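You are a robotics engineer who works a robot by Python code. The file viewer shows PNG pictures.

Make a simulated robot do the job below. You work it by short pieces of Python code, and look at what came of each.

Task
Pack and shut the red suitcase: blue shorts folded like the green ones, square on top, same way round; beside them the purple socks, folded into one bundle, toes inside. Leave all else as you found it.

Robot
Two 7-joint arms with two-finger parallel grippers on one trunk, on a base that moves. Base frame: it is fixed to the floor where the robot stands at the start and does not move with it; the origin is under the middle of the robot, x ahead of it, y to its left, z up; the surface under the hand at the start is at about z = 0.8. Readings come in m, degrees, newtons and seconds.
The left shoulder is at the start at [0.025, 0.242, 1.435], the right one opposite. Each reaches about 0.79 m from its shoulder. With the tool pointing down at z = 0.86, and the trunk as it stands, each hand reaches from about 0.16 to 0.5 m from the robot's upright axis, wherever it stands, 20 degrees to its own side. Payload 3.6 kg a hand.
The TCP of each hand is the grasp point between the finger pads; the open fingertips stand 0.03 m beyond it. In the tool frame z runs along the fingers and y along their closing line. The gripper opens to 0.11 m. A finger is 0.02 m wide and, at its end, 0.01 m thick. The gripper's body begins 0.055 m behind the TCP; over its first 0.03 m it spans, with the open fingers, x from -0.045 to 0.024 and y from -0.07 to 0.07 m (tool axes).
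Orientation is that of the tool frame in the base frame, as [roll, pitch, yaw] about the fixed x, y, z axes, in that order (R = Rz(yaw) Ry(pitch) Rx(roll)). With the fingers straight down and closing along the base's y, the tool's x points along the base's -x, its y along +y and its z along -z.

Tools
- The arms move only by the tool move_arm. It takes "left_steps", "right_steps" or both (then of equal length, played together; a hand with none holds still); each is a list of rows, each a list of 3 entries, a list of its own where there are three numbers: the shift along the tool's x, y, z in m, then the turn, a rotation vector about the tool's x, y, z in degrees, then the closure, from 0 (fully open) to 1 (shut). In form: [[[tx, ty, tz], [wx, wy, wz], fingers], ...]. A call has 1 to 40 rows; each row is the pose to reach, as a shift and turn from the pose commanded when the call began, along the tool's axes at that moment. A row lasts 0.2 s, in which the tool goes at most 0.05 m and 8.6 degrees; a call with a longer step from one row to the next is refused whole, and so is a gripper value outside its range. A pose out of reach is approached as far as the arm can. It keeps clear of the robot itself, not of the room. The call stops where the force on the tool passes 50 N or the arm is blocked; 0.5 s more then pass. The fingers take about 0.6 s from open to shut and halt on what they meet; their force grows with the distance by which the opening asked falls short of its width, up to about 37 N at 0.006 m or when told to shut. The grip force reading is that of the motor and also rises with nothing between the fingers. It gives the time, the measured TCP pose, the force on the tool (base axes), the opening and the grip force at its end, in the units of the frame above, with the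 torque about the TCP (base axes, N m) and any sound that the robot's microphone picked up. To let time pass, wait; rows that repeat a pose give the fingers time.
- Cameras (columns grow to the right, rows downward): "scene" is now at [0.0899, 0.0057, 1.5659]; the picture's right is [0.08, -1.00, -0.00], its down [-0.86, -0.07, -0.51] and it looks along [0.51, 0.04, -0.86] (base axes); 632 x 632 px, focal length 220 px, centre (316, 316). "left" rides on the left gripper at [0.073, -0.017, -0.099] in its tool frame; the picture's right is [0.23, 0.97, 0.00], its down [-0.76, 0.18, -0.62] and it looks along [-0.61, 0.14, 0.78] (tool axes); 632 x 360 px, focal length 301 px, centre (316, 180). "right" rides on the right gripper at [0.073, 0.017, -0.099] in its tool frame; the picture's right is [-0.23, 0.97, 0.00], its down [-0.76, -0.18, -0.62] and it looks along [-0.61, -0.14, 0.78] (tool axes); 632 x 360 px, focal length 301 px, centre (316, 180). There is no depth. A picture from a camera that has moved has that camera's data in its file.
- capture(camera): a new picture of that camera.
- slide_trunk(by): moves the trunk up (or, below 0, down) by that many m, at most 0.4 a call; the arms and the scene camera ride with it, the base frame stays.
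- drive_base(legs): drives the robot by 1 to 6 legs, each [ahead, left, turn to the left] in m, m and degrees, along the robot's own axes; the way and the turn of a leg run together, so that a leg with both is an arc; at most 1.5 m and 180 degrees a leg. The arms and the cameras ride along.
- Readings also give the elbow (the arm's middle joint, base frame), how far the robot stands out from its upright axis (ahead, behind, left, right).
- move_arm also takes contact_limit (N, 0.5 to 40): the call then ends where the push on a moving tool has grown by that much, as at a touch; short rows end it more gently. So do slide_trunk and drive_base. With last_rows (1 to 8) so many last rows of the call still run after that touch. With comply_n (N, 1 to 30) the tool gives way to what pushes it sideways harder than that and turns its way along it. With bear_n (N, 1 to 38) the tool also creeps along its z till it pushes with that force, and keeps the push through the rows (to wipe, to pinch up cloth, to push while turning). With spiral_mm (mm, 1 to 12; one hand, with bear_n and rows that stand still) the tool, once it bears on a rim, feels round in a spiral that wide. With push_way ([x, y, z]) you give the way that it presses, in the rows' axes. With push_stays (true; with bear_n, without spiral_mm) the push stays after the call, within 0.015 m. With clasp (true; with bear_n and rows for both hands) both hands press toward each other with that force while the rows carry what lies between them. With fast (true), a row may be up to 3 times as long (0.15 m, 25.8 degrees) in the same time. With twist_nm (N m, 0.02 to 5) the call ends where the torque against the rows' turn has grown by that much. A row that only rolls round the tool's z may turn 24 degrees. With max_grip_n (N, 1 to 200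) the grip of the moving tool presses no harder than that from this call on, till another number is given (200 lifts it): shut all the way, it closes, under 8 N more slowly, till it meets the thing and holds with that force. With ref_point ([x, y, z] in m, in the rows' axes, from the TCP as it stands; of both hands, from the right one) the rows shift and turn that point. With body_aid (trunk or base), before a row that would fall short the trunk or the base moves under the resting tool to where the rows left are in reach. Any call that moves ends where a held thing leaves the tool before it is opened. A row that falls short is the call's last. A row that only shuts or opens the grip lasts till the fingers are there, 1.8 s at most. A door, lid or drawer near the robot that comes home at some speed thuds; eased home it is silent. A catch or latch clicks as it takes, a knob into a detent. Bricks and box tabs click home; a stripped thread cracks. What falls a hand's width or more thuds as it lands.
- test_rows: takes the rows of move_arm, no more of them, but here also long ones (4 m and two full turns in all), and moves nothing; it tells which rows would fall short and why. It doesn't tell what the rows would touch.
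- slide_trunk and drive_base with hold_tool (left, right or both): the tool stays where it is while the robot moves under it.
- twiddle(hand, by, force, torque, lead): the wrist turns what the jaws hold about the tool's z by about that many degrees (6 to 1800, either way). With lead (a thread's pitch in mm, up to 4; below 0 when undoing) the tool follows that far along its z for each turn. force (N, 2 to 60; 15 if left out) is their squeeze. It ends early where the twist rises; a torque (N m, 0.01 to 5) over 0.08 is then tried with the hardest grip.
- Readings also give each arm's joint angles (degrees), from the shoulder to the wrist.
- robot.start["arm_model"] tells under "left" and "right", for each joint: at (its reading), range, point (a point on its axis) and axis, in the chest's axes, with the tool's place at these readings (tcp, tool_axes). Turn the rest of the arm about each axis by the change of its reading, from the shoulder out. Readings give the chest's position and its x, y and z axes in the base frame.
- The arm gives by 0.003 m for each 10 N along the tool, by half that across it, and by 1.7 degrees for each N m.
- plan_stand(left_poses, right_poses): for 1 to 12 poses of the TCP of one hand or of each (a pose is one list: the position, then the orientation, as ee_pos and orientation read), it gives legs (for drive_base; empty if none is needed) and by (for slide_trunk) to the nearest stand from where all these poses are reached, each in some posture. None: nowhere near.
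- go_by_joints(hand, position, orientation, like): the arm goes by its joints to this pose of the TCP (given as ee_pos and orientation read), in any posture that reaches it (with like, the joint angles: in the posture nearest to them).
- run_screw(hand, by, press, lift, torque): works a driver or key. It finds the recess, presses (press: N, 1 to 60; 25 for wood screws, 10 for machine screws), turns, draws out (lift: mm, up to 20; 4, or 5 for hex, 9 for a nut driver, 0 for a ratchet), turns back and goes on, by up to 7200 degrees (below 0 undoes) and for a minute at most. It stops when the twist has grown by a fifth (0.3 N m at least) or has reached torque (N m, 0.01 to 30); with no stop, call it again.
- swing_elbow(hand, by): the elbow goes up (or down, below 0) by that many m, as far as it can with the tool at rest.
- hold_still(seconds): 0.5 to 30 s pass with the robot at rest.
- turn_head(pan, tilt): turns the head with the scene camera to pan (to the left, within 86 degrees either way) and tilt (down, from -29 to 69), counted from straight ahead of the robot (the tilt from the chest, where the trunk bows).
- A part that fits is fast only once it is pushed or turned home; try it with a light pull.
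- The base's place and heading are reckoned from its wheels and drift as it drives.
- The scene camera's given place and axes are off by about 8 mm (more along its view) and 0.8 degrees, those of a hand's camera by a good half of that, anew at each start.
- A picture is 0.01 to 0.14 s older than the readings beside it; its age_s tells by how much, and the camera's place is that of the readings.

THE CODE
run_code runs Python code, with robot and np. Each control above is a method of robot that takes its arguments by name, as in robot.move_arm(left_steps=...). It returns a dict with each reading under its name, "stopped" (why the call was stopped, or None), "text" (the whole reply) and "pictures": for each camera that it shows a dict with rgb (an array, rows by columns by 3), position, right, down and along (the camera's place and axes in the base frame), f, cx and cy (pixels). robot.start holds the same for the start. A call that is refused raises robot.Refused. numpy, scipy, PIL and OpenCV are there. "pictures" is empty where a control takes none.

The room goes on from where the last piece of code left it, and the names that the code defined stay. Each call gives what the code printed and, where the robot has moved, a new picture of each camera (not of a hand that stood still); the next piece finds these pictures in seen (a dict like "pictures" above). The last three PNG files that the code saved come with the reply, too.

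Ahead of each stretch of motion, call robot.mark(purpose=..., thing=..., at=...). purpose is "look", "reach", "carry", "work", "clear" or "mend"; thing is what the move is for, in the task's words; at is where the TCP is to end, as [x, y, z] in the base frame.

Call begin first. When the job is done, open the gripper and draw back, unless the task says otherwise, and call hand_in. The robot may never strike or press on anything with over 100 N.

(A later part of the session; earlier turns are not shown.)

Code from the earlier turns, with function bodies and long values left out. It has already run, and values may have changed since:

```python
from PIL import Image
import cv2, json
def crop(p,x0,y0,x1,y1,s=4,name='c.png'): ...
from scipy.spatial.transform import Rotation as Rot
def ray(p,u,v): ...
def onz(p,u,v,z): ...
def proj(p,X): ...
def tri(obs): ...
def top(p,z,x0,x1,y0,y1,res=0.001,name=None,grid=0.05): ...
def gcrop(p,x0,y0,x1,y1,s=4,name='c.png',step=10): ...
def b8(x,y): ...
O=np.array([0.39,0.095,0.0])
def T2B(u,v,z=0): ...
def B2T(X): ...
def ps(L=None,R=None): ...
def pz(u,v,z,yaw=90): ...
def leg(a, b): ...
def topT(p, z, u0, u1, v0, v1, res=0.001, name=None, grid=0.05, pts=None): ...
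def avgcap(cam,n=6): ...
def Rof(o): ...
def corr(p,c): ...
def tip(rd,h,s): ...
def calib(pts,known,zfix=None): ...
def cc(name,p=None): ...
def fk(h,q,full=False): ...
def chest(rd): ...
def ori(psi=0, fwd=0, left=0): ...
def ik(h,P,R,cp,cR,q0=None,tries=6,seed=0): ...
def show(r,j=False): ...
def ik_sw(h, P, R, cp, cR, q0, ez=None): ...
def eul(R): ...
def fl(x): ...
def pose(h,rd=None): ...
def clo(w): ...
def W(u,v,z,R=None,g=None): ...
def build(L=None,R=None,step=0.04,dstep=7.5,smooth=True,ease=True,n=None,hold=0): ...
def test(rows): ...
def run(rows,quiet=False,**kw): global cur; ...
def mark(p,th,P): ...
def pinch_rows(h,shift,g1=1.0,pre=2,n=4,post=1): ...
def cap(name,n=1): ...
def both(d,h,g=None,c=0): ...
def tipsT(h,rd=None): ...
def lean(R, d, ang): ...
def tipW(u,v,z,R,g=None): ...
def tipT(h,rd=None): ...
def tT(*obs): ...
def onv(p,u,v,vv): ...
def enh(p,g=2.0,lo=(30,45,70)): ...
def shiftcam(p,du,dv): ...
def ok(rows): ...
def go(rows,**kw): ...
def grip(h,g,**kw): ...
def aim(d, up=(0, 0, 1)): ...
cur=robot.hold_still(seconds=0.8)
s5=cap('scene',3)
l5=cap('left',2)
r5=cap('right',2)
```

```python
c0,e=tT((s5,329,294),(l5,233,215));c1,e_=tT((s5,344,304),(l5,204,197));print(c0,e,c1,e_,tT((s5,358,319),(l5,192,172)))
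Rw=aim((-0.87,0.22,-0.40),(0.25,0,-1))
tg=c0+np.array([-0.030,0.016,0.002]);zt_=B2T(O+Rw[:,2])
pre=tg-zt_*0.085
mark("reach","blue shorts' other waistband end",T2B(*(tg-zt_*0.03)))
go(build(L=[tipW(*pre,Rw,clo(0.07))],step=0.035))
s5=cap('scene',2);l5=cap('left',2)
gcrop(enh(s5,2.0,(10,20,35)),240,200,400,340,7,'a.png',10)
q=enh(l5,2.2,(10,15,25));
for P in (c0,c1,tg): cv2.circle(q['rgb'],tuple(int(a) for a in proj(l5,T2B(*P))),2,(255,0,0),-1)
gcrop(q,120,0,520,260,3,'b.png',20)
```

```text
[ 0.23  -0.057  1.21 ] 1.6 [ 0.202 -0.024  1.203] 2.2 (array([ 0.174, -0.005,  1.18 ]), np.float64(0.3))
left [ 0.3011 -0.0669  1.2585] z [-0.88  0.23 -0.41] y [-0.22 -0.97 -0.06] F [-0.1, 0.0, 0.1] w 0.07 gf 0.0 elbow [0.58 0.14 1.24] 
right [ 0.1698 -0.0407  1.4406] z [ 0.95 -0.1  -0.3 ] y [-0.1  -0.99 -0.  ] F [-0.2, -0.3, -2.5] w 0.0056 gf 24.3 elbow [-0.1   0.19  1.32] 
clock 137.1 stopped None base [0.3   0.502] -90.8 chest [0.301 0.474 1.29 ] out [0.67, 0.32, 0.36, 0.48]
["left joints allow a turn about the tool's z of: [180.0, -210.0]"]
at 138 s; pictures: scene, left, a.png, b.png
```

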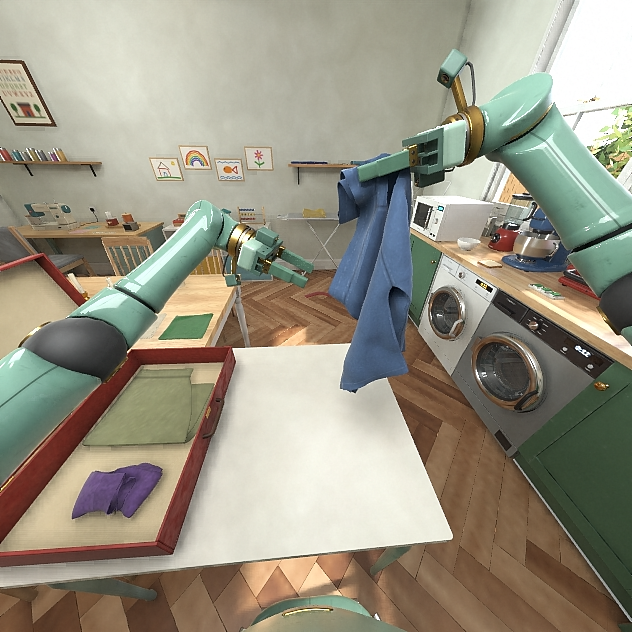

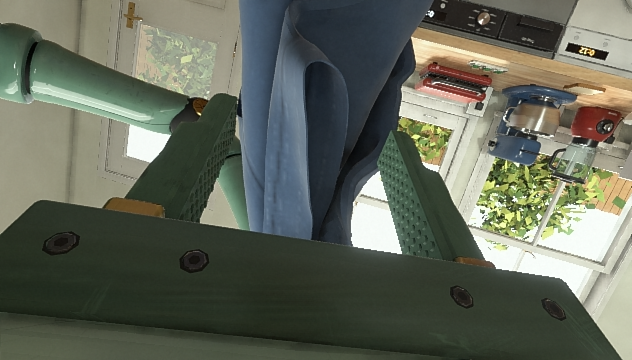

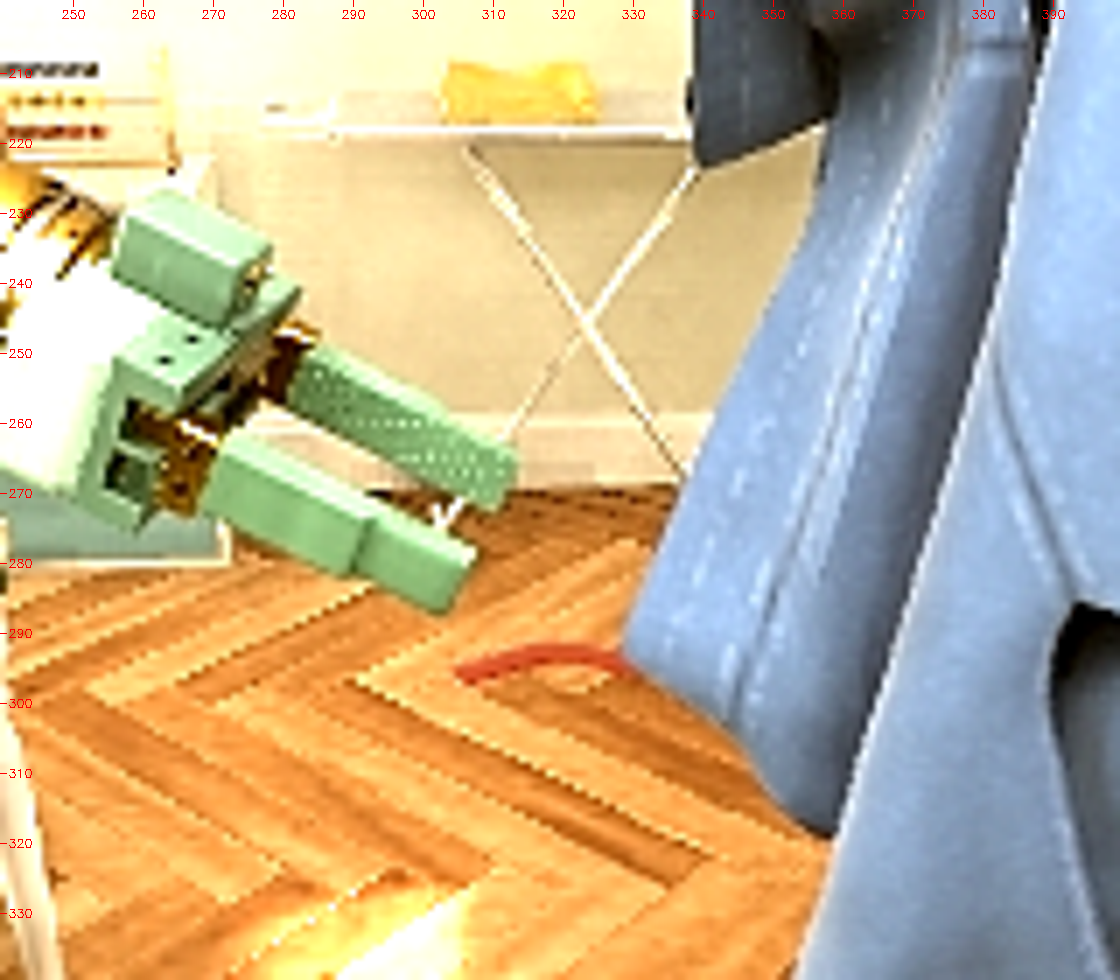

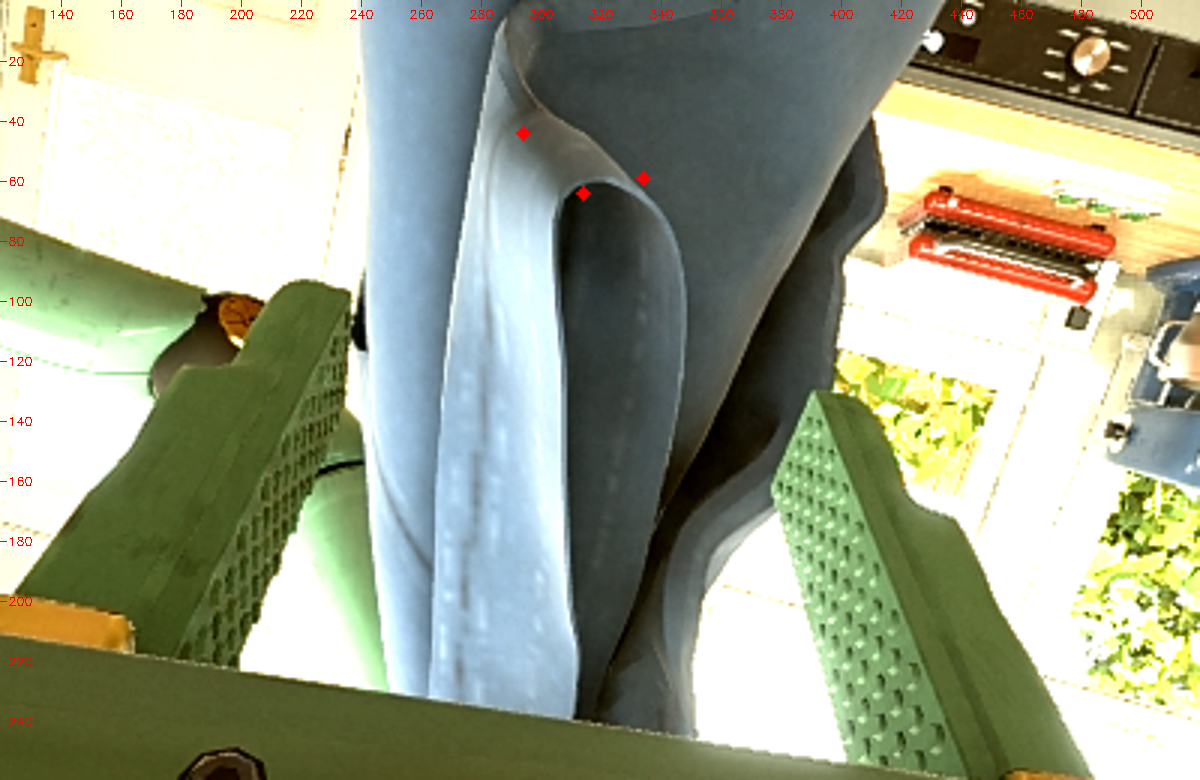

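```python
tg2=tg+zt_*0.008+np.array([0,0,0.005])
go(build(L=[tipW(*tg2,Rw,clo(0.062))],step=0.03),quiet=True)
l6=cur['pictures']['left'];Image.fromarray(enh(l6,2.2,(10,15,25))['rgb']).save('a.png')
grip('left',1.0)
```

```text
Traceback (most recent call last):
  File "code65", line 4, in <module>
    l6=cur['pictures']['left'];Image.fromarray(enh(l6,2.2,(10,15,25))['rgb']).save('a.png')
       ~~~~~~~~~~~~~~~^^^^^^^^
KeyError: 'left'
at 141 s; pictures: scene, left
```

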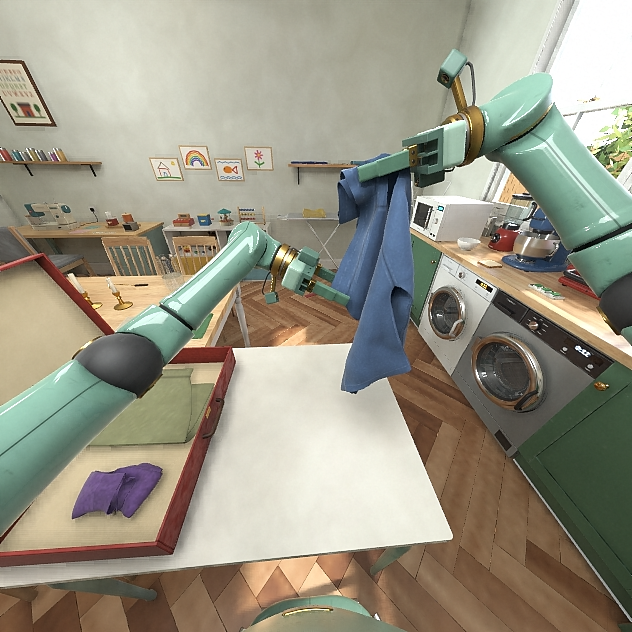

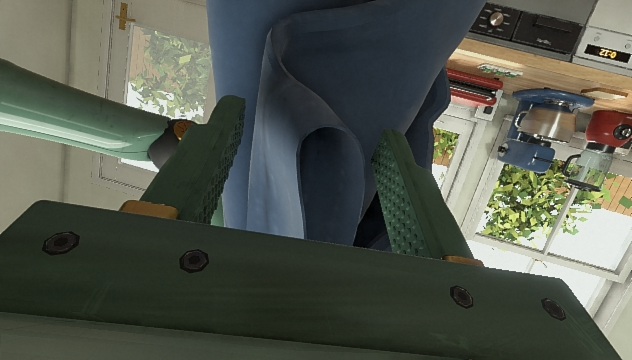

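```python
grip('left',1.0);show(cur,True)
```

```text
left [ 0.2197 -0.0452  1.2259] z [-0.89  0.22 -0.41] y [-0.22 -0.97 -0.05] F [0.1, -0.4, 0.5] w 0.0034 gf 15.1 elbow [0.54 0.15 1.22] 
right [ 0.1698 -0.0406  1.4407] z [ 0.95 -0.1  -0.3 ] y [-0.1  -0.99 -0.  ] F [-0.4, -0.6, -2.6] w 0.0056 gf 24.7 elbow [-0.1   0.19  1.33] 
clock 142.1 stopped None base [0.3   0.502] -90.8 chest [0.301 0.474 1.29 ] out [0.65, 0.32, 0.32, 0.48]
["left joints allow a turn about the tool's z of: [150.0, -210.0]"]
left [ 0.2197 -0.0452  1.2259] z [-0.89  0.22 -0.41] y [-0.22 -0.97 -0.05] F [0.1, -0.4, 0.5] w 0.0034 gf 15.1 elbow [0.54 0.15 1.22] [77.3, 4.0, -47.0, 55.0, 136.9, -94.2, -29.5]
right [ 0.1698 -0.0406  1.4407] z [ 0.95 -0.1  -0.3 ] y [-0.1  -0.99 -0.  ] F [-0.4, -0.6, -2.6] w 0.0056 gf 24.7 elbow [-0.1   0.19  1.33] [98.0, 34.6, -52.7, 69.2, -75.9, 89.0, -67.2]
clock 142.1 stopped None base [0.3   0.502] -90.8 chest [0.301 0.474 1.29 ] out [0.65, 0.32, 0.32, 0.48]
["left joints allow a turn about the tool's z of: [150.0, -210.0]"]
at 142 s; pictures: scene, left
```

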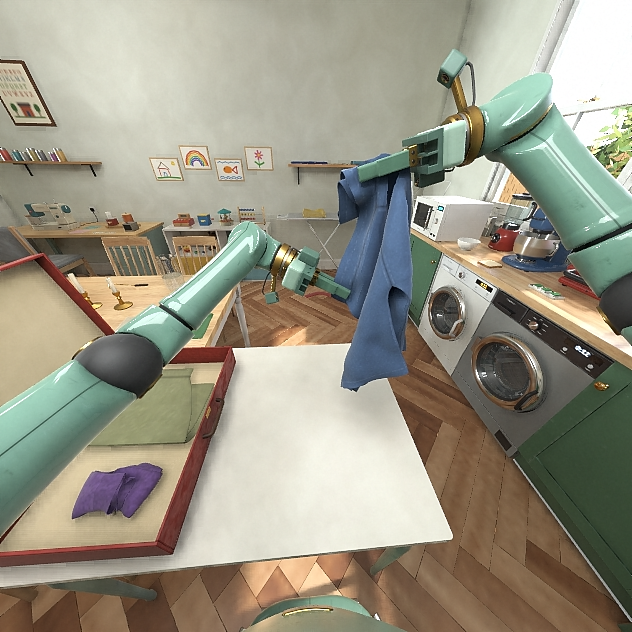

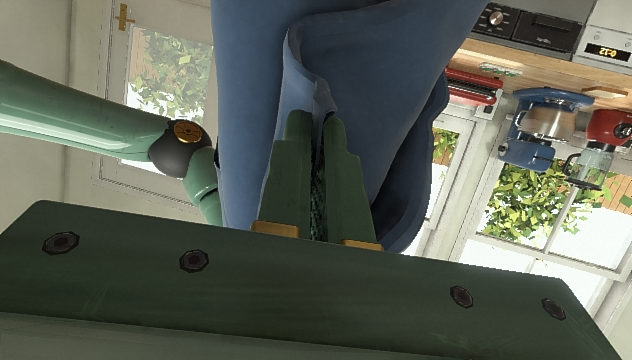

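```python
RLh=aim((-0.25,-0.6,-0.76),(1,0,0))
mark("work","blue shorts",T2B(0.33,0.0,1.43))
rows=build(L=[W(0.345,-0.03,1.27,aim((-0.7,-0.15,-0.7),(0.7,0,-0.7))),W(0.385,-0.01,1.37,aim((-0.4,-0.45,-0.8),(1,0,-0.3))),W(0.345,0.0,1.435,RLh)],
           R=[W(0.155,-0.04,1.385),W(0.165,-0.04,1.31),W(0.205,-0.035,1.255,aim((0.93,-0.15,-0.33)))],step=0.03)
test(rows)
```

```text
[12, 12] every row is in reach
at 142 s; pictures: scene
```

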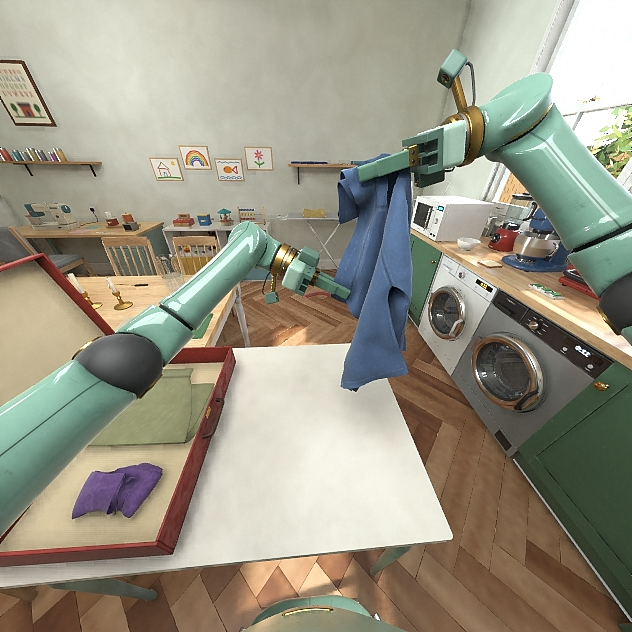

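```python
go(rows,max_grip_n=200);show(cur,True)
```

```text
left [ 3.4310e-01 -8.0000e-04  1.4294e+00] z [-0.24 -0.59 -0.77] y [-0.01 -0.79  0.61] F [-6.4, 1.6, -13.8] w 0.0034 gf 14.8 elbow [0.63 0.18 1.42] 
right [ 0.2067 -0.0347  1.2605] z [ 0.94 -0.15 -0.31] y [-0.16 -0.99 -0.  ] F [5.9, -1.6, 11.7] w 0.0056 gf 24.2 elbow [-0.13  0.22  1.22] 
clock 145.2 stopped None base [0.3   0.502] -90.8 chest [0.301 0.474 1.291] out [0.59, 0.32, 0.4, 0.5]
["left joints allow a turn about the tool's z of: [210.0, -200.0]", "right joints allow a turn about the tool's z of: [290.0, -110.0]"]
left [ 3.4310e-01 -8.0000e-04  1.4294e+00] z [-0.24 -0.59 -0.77] y [-0.01 -0.79  0.61] F [-6.4, 1.6, -13.8] w 0.0034 gf 14.8 elbow [0.63 0.18 1.42] [118.4, 21.0, -67.6, 88.8, 121.6, -116.4, 13.6]
right [ 0.2067 -0.0347  1.2605] z [ 0.94 -0.15 -0.31] y [-0.16 -0.99 -0.  ] F [5.9, -1.6, 11.7] w 0.0056 gf 24.2 elbow [-0.13  0.22  1.22] [73.8, 39.9, -53.2, 90.1, -77.9, 66.2, -63.2]
clock 145.2 stopped None base [0.3   0.502] -90.8 chest [0.301 0.474 1.291] out [0.59, 0.32, 0.4, 0.5]
["left joints allow a turn about the tool's z of: [210.0, -200.0]", "right joints allow a turn about the tool's z of: [290.0, -110.0]"]
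at 145 s; pictures: scene, right, left
```

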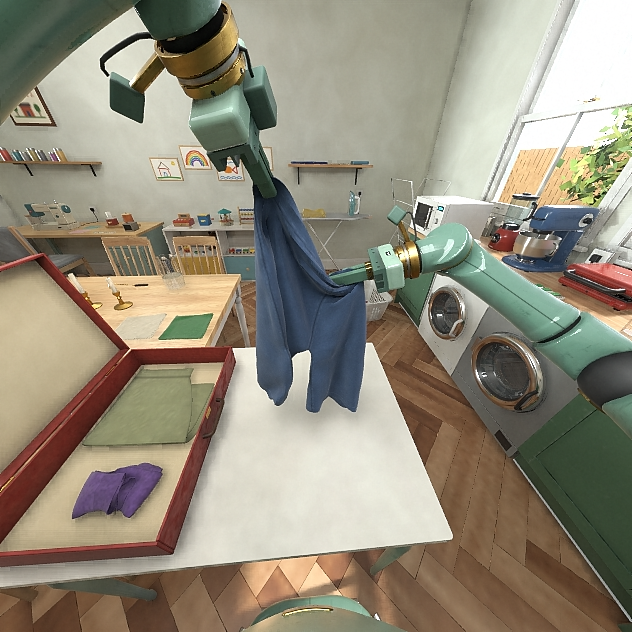

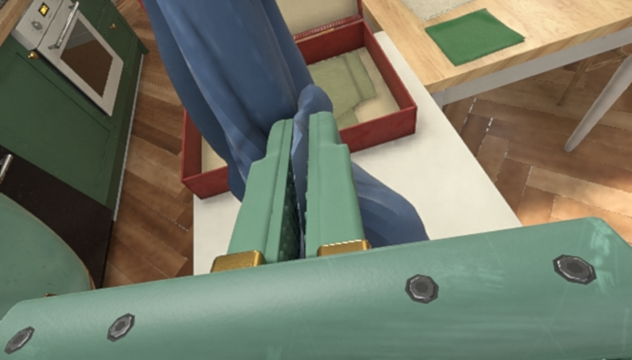

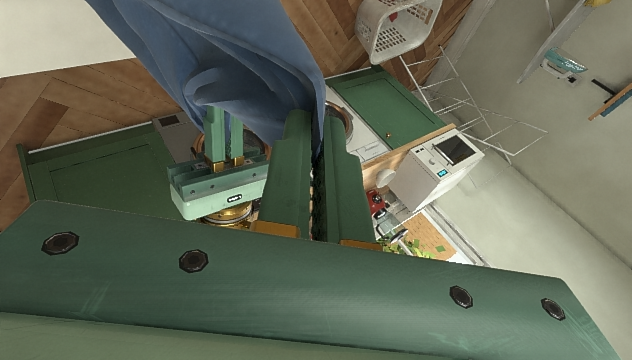

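```python
mark("reach","blue shorts' waistband end",T2B(0.15,-0.03,1.13))
Rr=aim((0.88,-0.15,-0.45))
go(build(R=[W(0.222,-0.032,1.278),W(0.218,-0.032,1.275,None,clo(0.06)),W(0.15,-0.025,1.26,Rr,clo(0.07)),W(0.12,-0.02,1.20,Rr),W(0.13,-0.02,1.14,Rr)],step=0.022))
```

```text
left [ 3.4510e-01 -6.0000e-04  1.4349e+00] z [-0.25 -0.6  -0.76] y [-0.   -0.79  0.62] F [0.0, -0.2, -2.3] w 0.0032 gf 15.0 elbow [0.63 0.18 1.42] 
right [ 0.1261 -0.02    1.1351] z [ 0.87 -0.15 -0.47] y [-0.17 -0.99  0.  ] F [-0.4, -0.3, -0.2] w 0.0694 gf 0.1 elbow [-0.17  0.27  1.19] 
clock 148.4 stopped None base [0.3   0.502] -90.8 chest [0.301 0.474 1.291] out [0.57, 0.32, 0.4, 0.54]
["right joints allow a turn about the tool's z of: [290.0, -90.0]"]
at 149 s; pictures: scene, right, left
```

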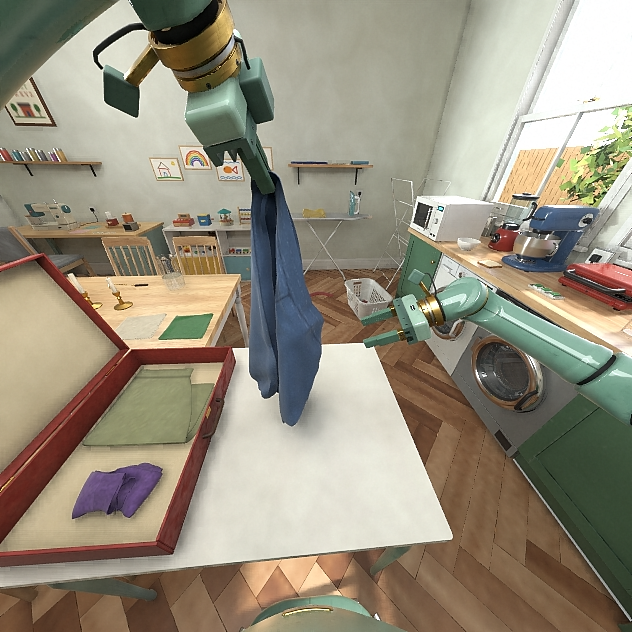

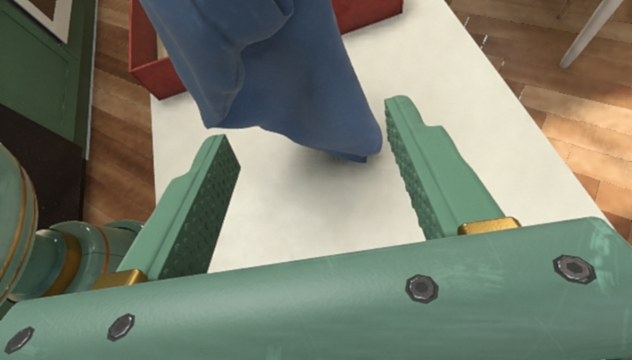

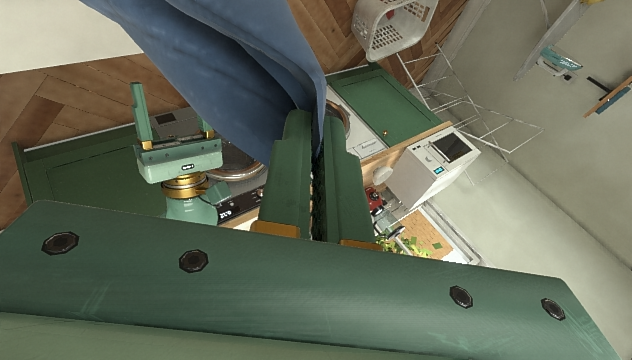

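```python
import time
time.sleep(1.5)
s6=cap('scene',3);r6=cap('right',2);l6=cap('left',2)
gcrop(enh(s6,2.4,(10,20,35)),225,165,355,435,5,'a.png',10)
gcrop(enh(r6,2.2,(20,30,45)),120,0,420,190,4,'b.png',20)
gcrop(enh(l6,2.2,(10,15,25)),60,0,360,190,4,'c.png',20)
```

```text
at 152 s; pictures: a.png, b.png, c.png
```

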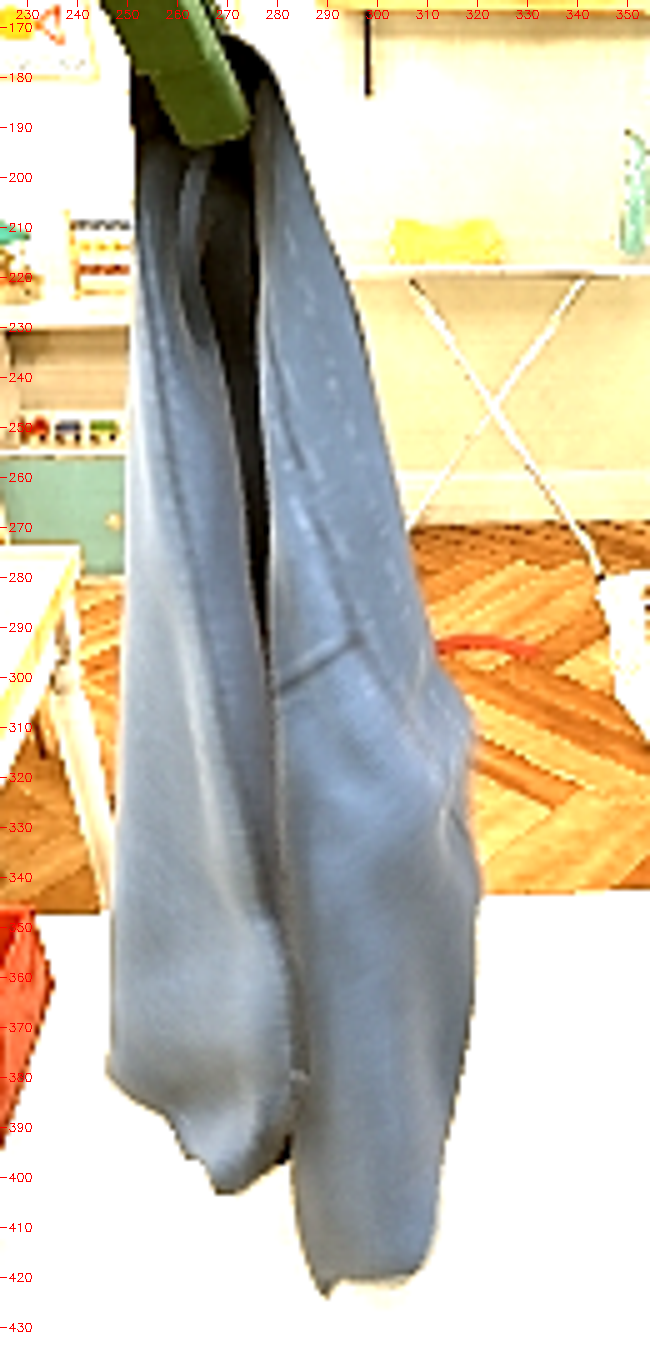

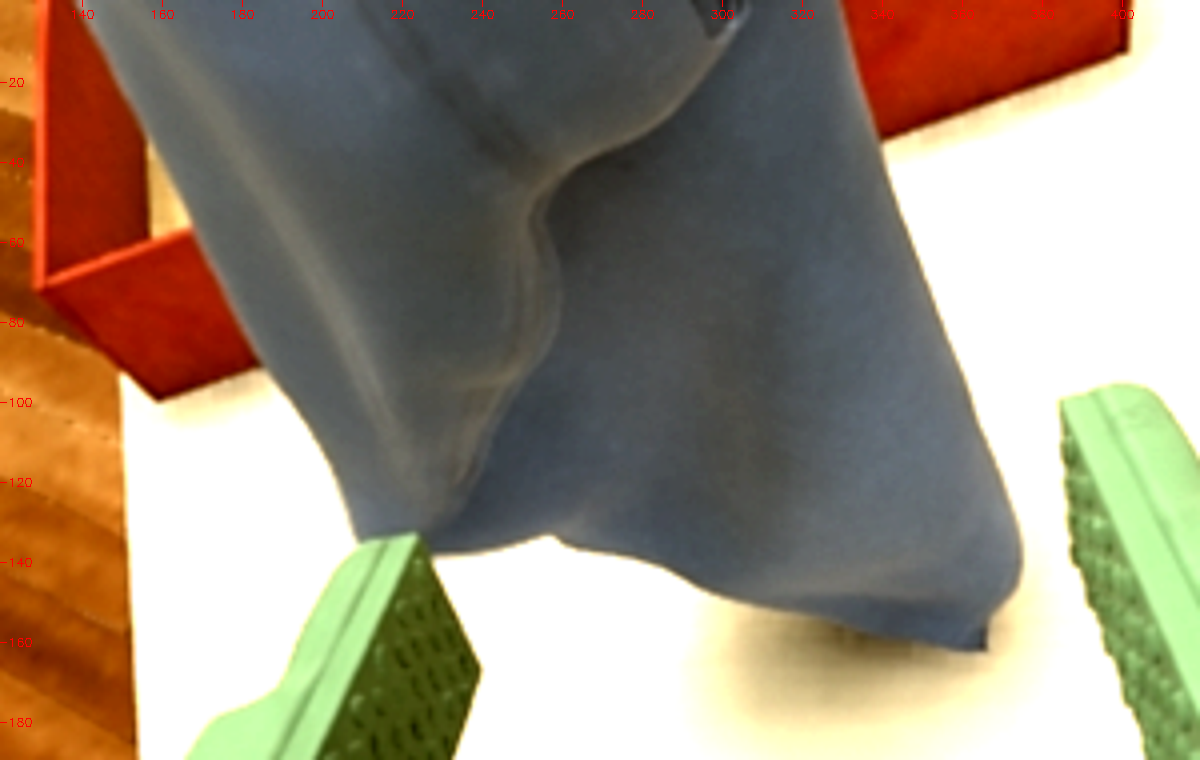

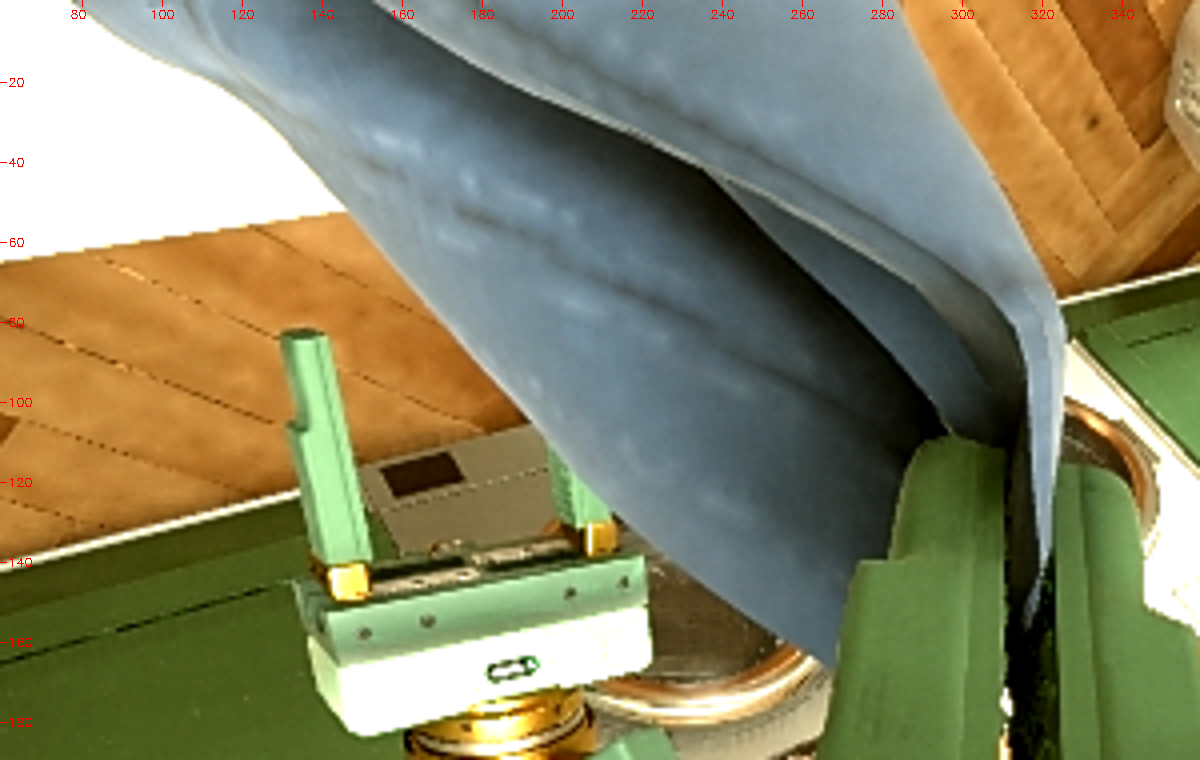

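```python
s6=cap('scene',3);r6=cap('right',2)
for nm,(u,v) in dict(corner=(301,10),seamend=(255,43),seamup=(215,3),side=(250,92)).items():
    o,d=ray(r6,u,v)
    print(nm,[(B2T(o+d*t).round(3),proj(s6,o+d*t).round(0)) for t in (0.22,0.25,0.28,0.31,0.34)])
gcrop(enh(s6,2.4,(10,20,35)),270,270,345,370,12,'a.png',5)
gcrop(enh(r6,2.2,(20,30,45)),120,0,420,190,4,'b.png',20)
```

```text
corner [(array([ 0.248, -0.044,  1.112]), array([321., 333.])), (array([ 0.272, -0.045,  1.094]), array([311., 339.])), (array([ 0.296, -0.047,  1.077]), array([301., 344.])), (array([ 0.321, -0.049,  1.059]), array([292., 349.])), (array([ 0.345, -0.051,  1.041]), array([283., 354.]))]
seamend [(array([ 0.243, -0.009,  1.106]), array([324., 345.])), (array([ 0.266, -0.006,  1.087]), array([314., 352.])), (array([ 0.289, -0.003,  1.069]), array([304., 359.])), (array([0.313, 0.   , 1.05 ]), array([295., 366.])), (array([0.336, 0.003, 1.032]), array([285., 373.]))]
seamup [(array([0.257, 0.005, 1.13 ]), array([319., 341.])), (array([0.283, 0.009, 1.115]), array([307., 349.])), (array([0.308, 0.014, 1.1  ]), array([296., 356.])), (array([0.333, 0.019, 1.085]), array([285., 363.])), (array([0.359, 0.024, 1.069]), array([274., 369.]))]
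side [(array([0.223, 0.007, 1.087]), array([333., 355.])), (array([0.244, 0.012, 1.066]), array([324., 364.])), (array([0.264, 0.017, 1.045]), array([316., 372.])), (array([0.285, 0.022, 1.024]), array([307., 380.])), (array([0.306, 0.027, 1.003]), array([299., 388.]))]
at 154 s; pictures: a.png, b.png
```

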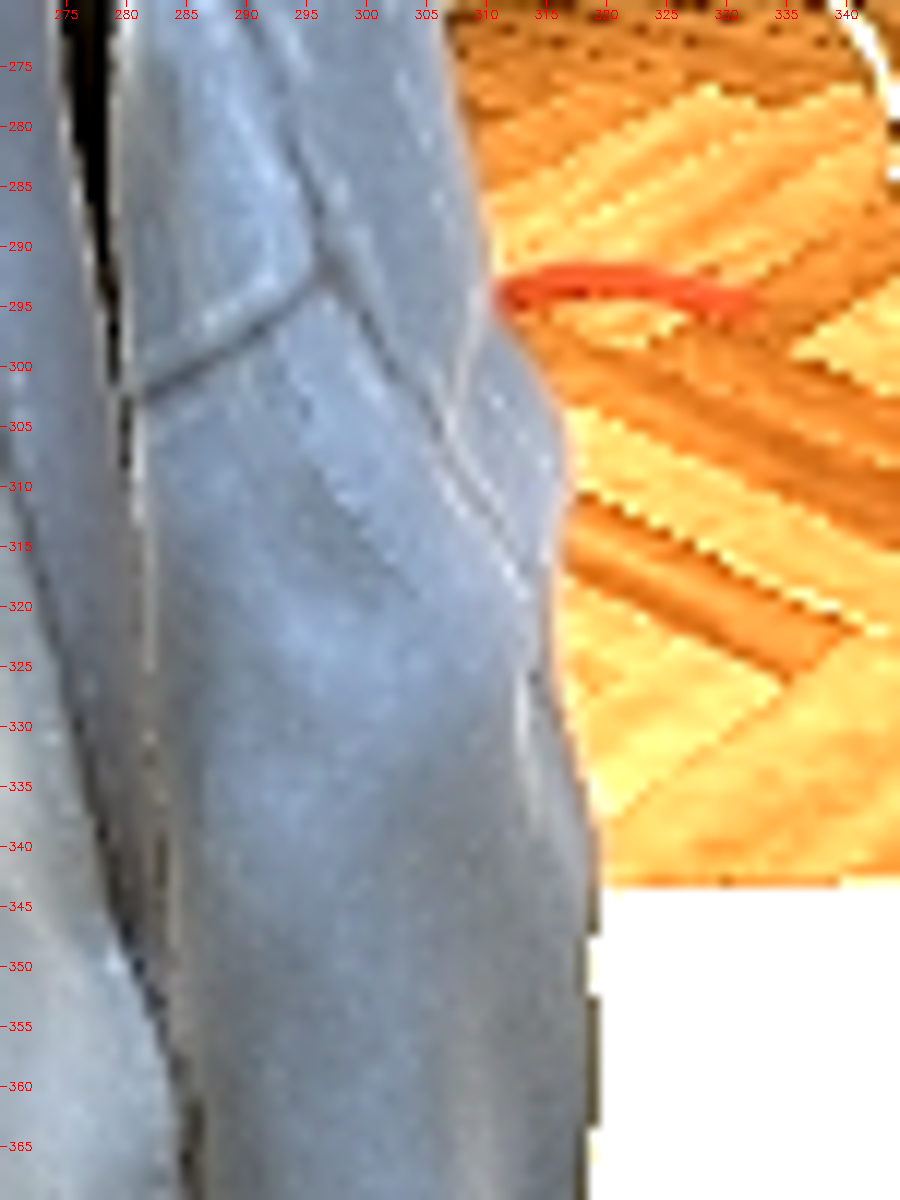

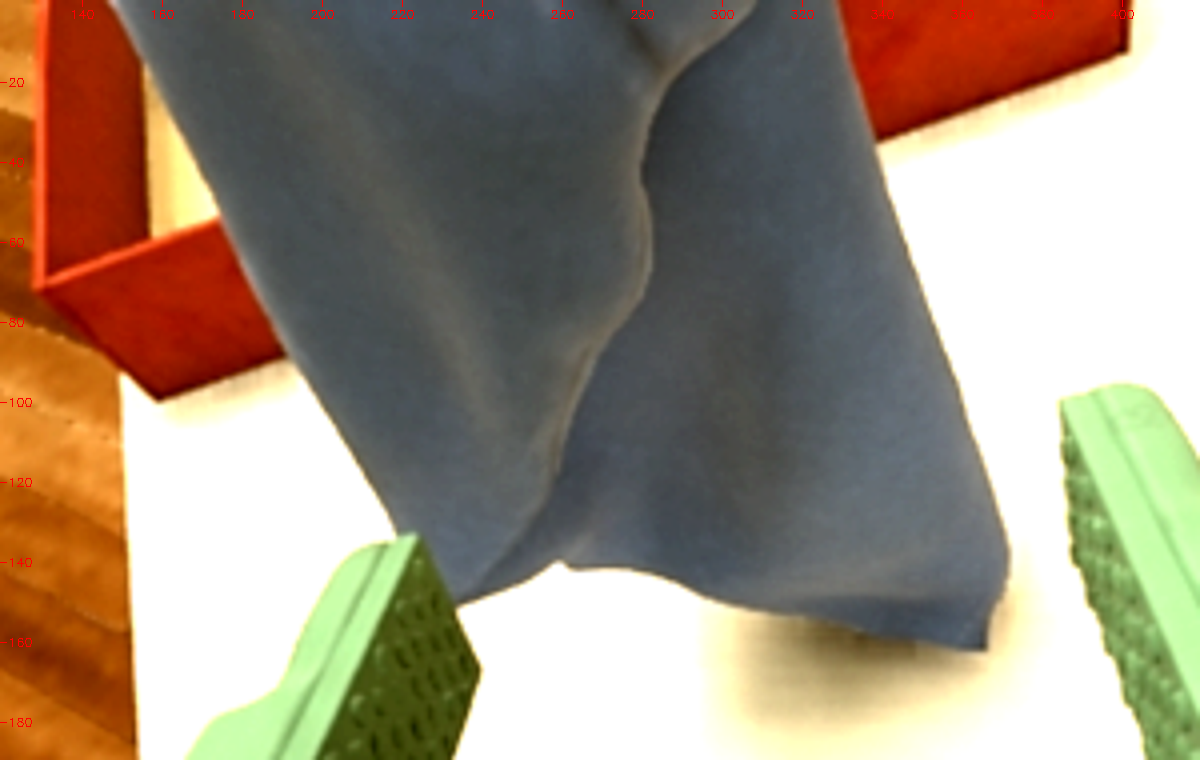

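```python
Rz=lambda a: Rot.from_euler('z',a,degrees=True).as_matrix()
RL2=Rz(-55)@pose('left')[1]
rows=build(L=[W(0.352,-0.01,1.43,Rz(-40)@pose('left')[1]),W(0.356,-0.015,1.385,RL2)],R=[W(0.11,-0.03,1.115,aim((0.93,-0.1,-0.3))),W(0.10,-0.035,1.10,aim((0.97,-0.05,-0.2)))],dstep=5,step=0.02)
go(rows)
time.sleep(2)
s6=cap('scene',2);r6=cap('right',2)
gcrop(enh(s6,2.4,(10,20,35)),240,260,400,440,6,'a.png',10)
gcrop(enh(r6,2.0,(20,30,45)),120,0,520,260,3,'b.png',20)
```

```text
left [ 0.3558 -0.0151  1.3847] z [-0.63 -0.14 -0.76] y [-0.65 -0.44  0.62] F [-0.1, 0.0, -2.5] w 0.0034 gf 15.2 elbow [0.63 0.15 1.33] 
right [ 0.0995 -0.0354  1.1003] z [ 0.98 -0.05 -0.2 ] y [-0.05 -1.   -0.  ] F [-0.4, -0.1, 0.1] w 0.0694 gf 0.2 elbow [-0.14  0.26  1.15] 
clock 156.5 stopped None base [0.3   0.502] -90.8 chest [0.301 0.474 1.291] out [0.59, 0.32, 0.41, 0.52]
["left joints allow a turn about the tool's z of: [150.0, -250.0]", "right joints allow a turn about the tool's z of: [320.0, -60.0]"]
at 159 s; pictures: scene, right, left, a.png, b.png
```

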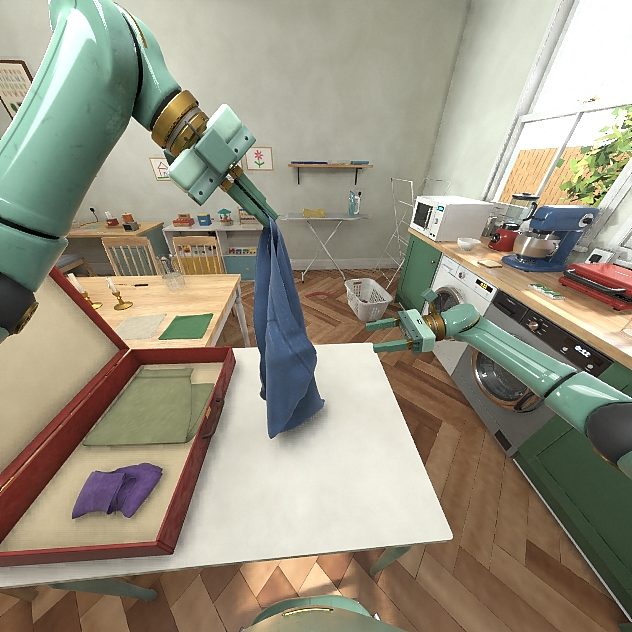

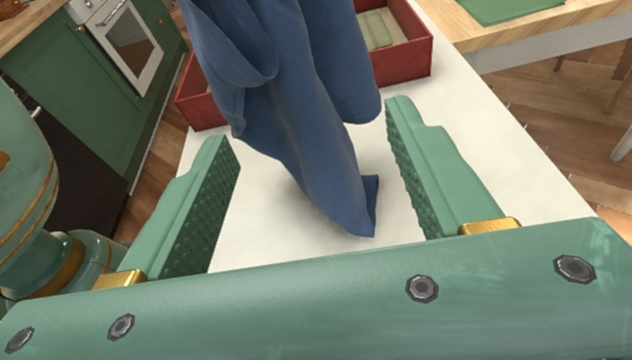

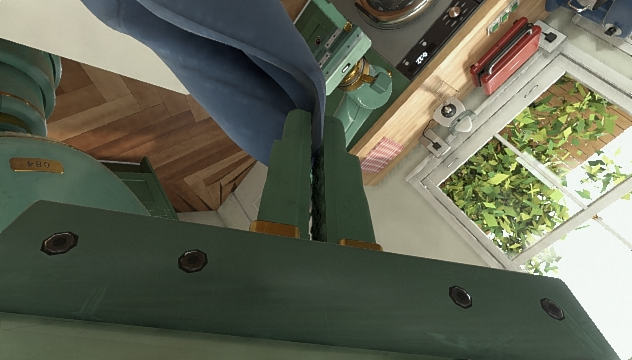

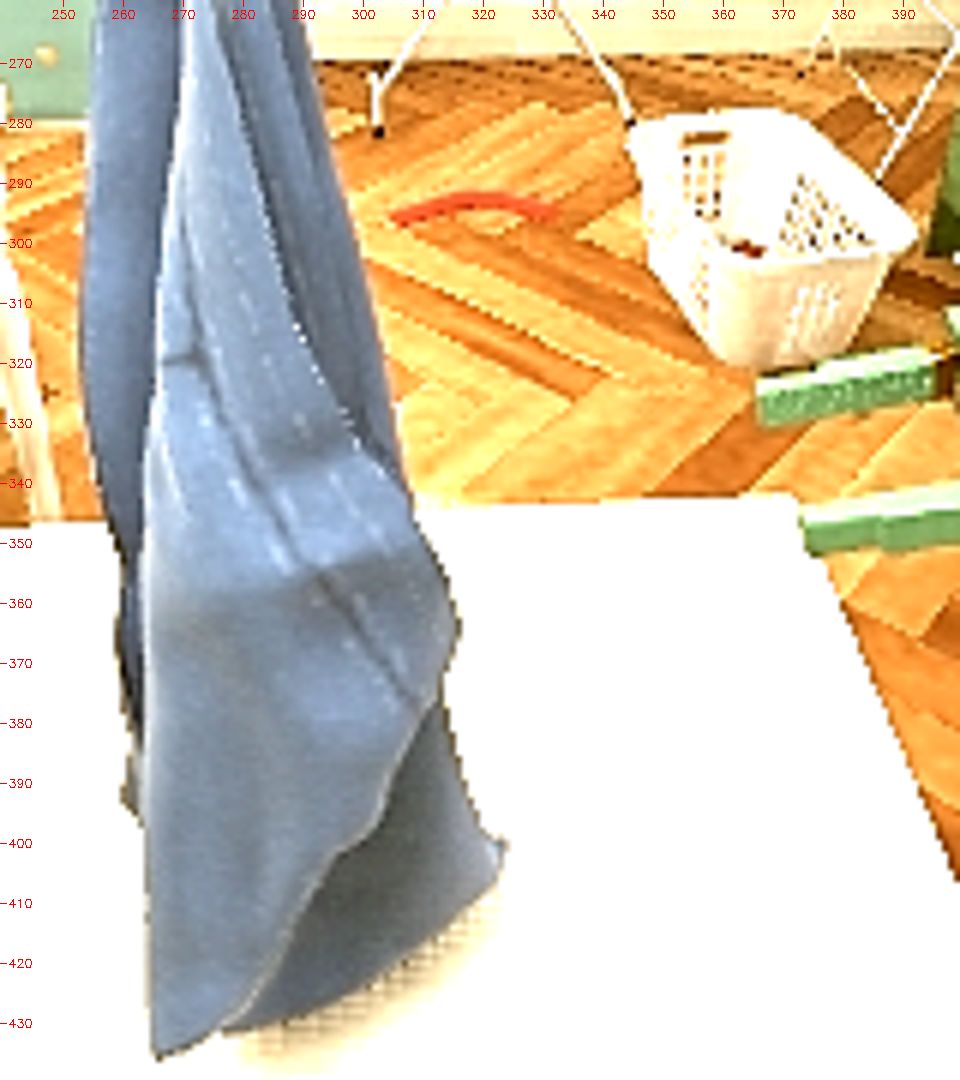

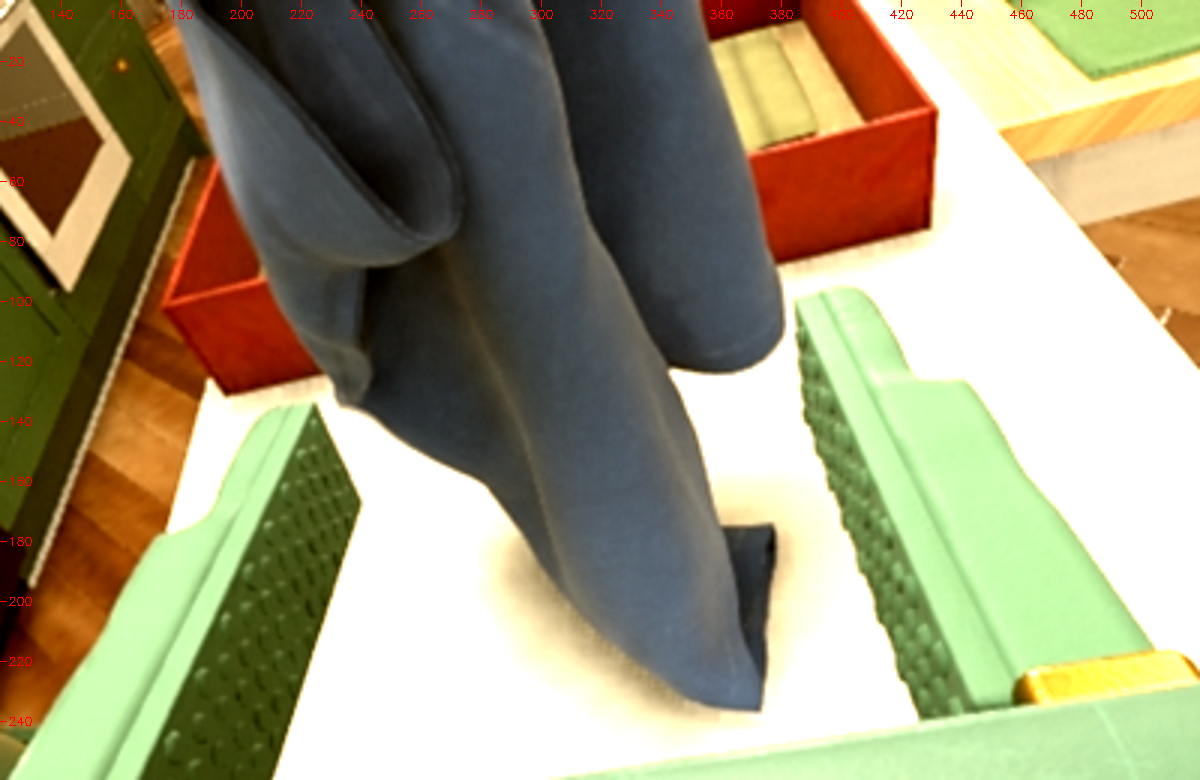

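```python
c0,e=tT((s6,316,364),(r6,268,78));c1,e_=tT((s6,309,379),(r6,240,88));print(c0,e,c1,e_)
print(tT((s6,304,336),(r6,215,33)))
ims=[]
for i in range(3):
    time.sleep(0.3);p=cap('right');ims.append(enh(p,2,(20,30,45))['rgb'][:200,160:400])
Image.fromarray(np.hstack(ims)).resize((1440,400)).save('a.png')
```

```text
[ 2.620e-01 -1.000e-03  1.052e+00] 0.0 [0.281 0.032 1.04 ] 0.1
(array([0.277, 0.009, 1.118]), np.float64(38.1))
at 160 s; pictures: a.png
```

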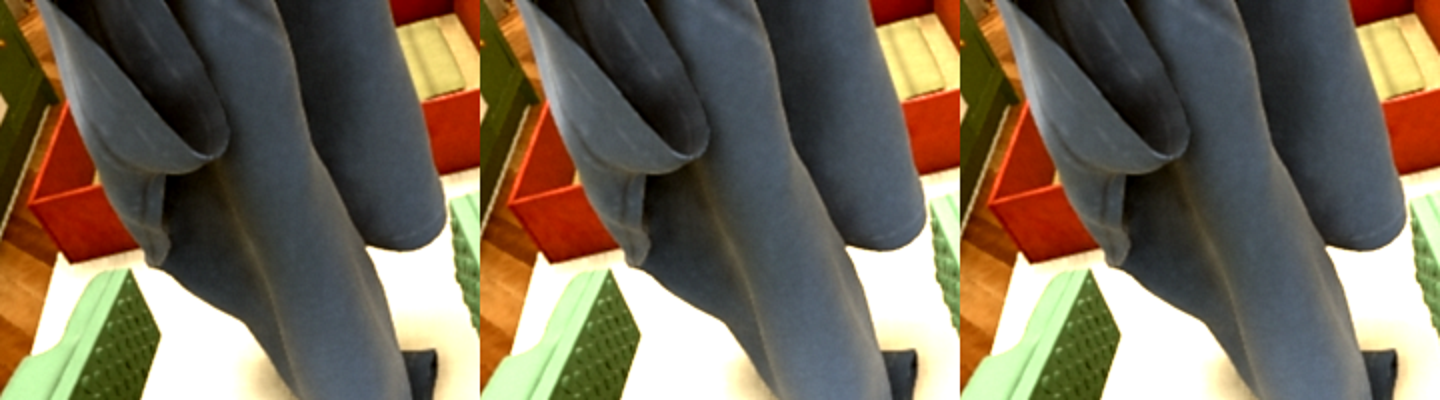

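```python
Rw=aim((0.84,0.40,-0.36),(0.15,0.15,1));zt_=B2T(O+Rw[:,2])
tg=c0+np.array([0.027,0.023,0.007])
mark("reach","blue shorts' waistband end",T2B(*(tg-zt_*0.03)))
go(build(R=[tipW(*(tg-zt_*0.075),Rw,clo(0.068)),tipW(*(tg-zt_*0.02),Rw,clo(0.068))],step=0.03))
r6=cap('right',2);s6=cap('scene',2)
q=enh(r6,2.0,(20,30,45))
for P in (c0,c1,tg): cv2.circle(q['rgb'],tuple(int(a) for a in proj(r6,T2B(*P))),2,(255,0,0),-1)
gcrop(q,120,0,520,260,3,'b.png',20);gcrop(enh(s6,2.4,(10,20,35)),240,290,400,440,6,'a.png',10)
```

```text
left [ 0.3562 -0.0151  1.3849] z [-0.63 -0.14 -0.76] y [-0.65 -0.45  0.62] F [-0.2, 0.0, -2.3] w 0.0034 gf 14.9 elbow [0.63 0.15 1.33] 
right [0.2476 0.0016 1.0778] z [ 0.84  0.4  -0.36] y [ 0.45 -0.89  0.07] F [-0.4, -0.3, 0.1] w 0.0694 gf 0.1 elbow [-0.04  0.19  1.17] 
clock 162.1 stopped None base [0.3   0.502] -90.8 chest [0.301 0.474 1.291] out [0.63, 0.32, 0.41, 0.41]
["right joints allow a turn about the tool's z of: [330.0, -40.0]"]
at 163 s; pictures: scene, right, b.png, a.png
```

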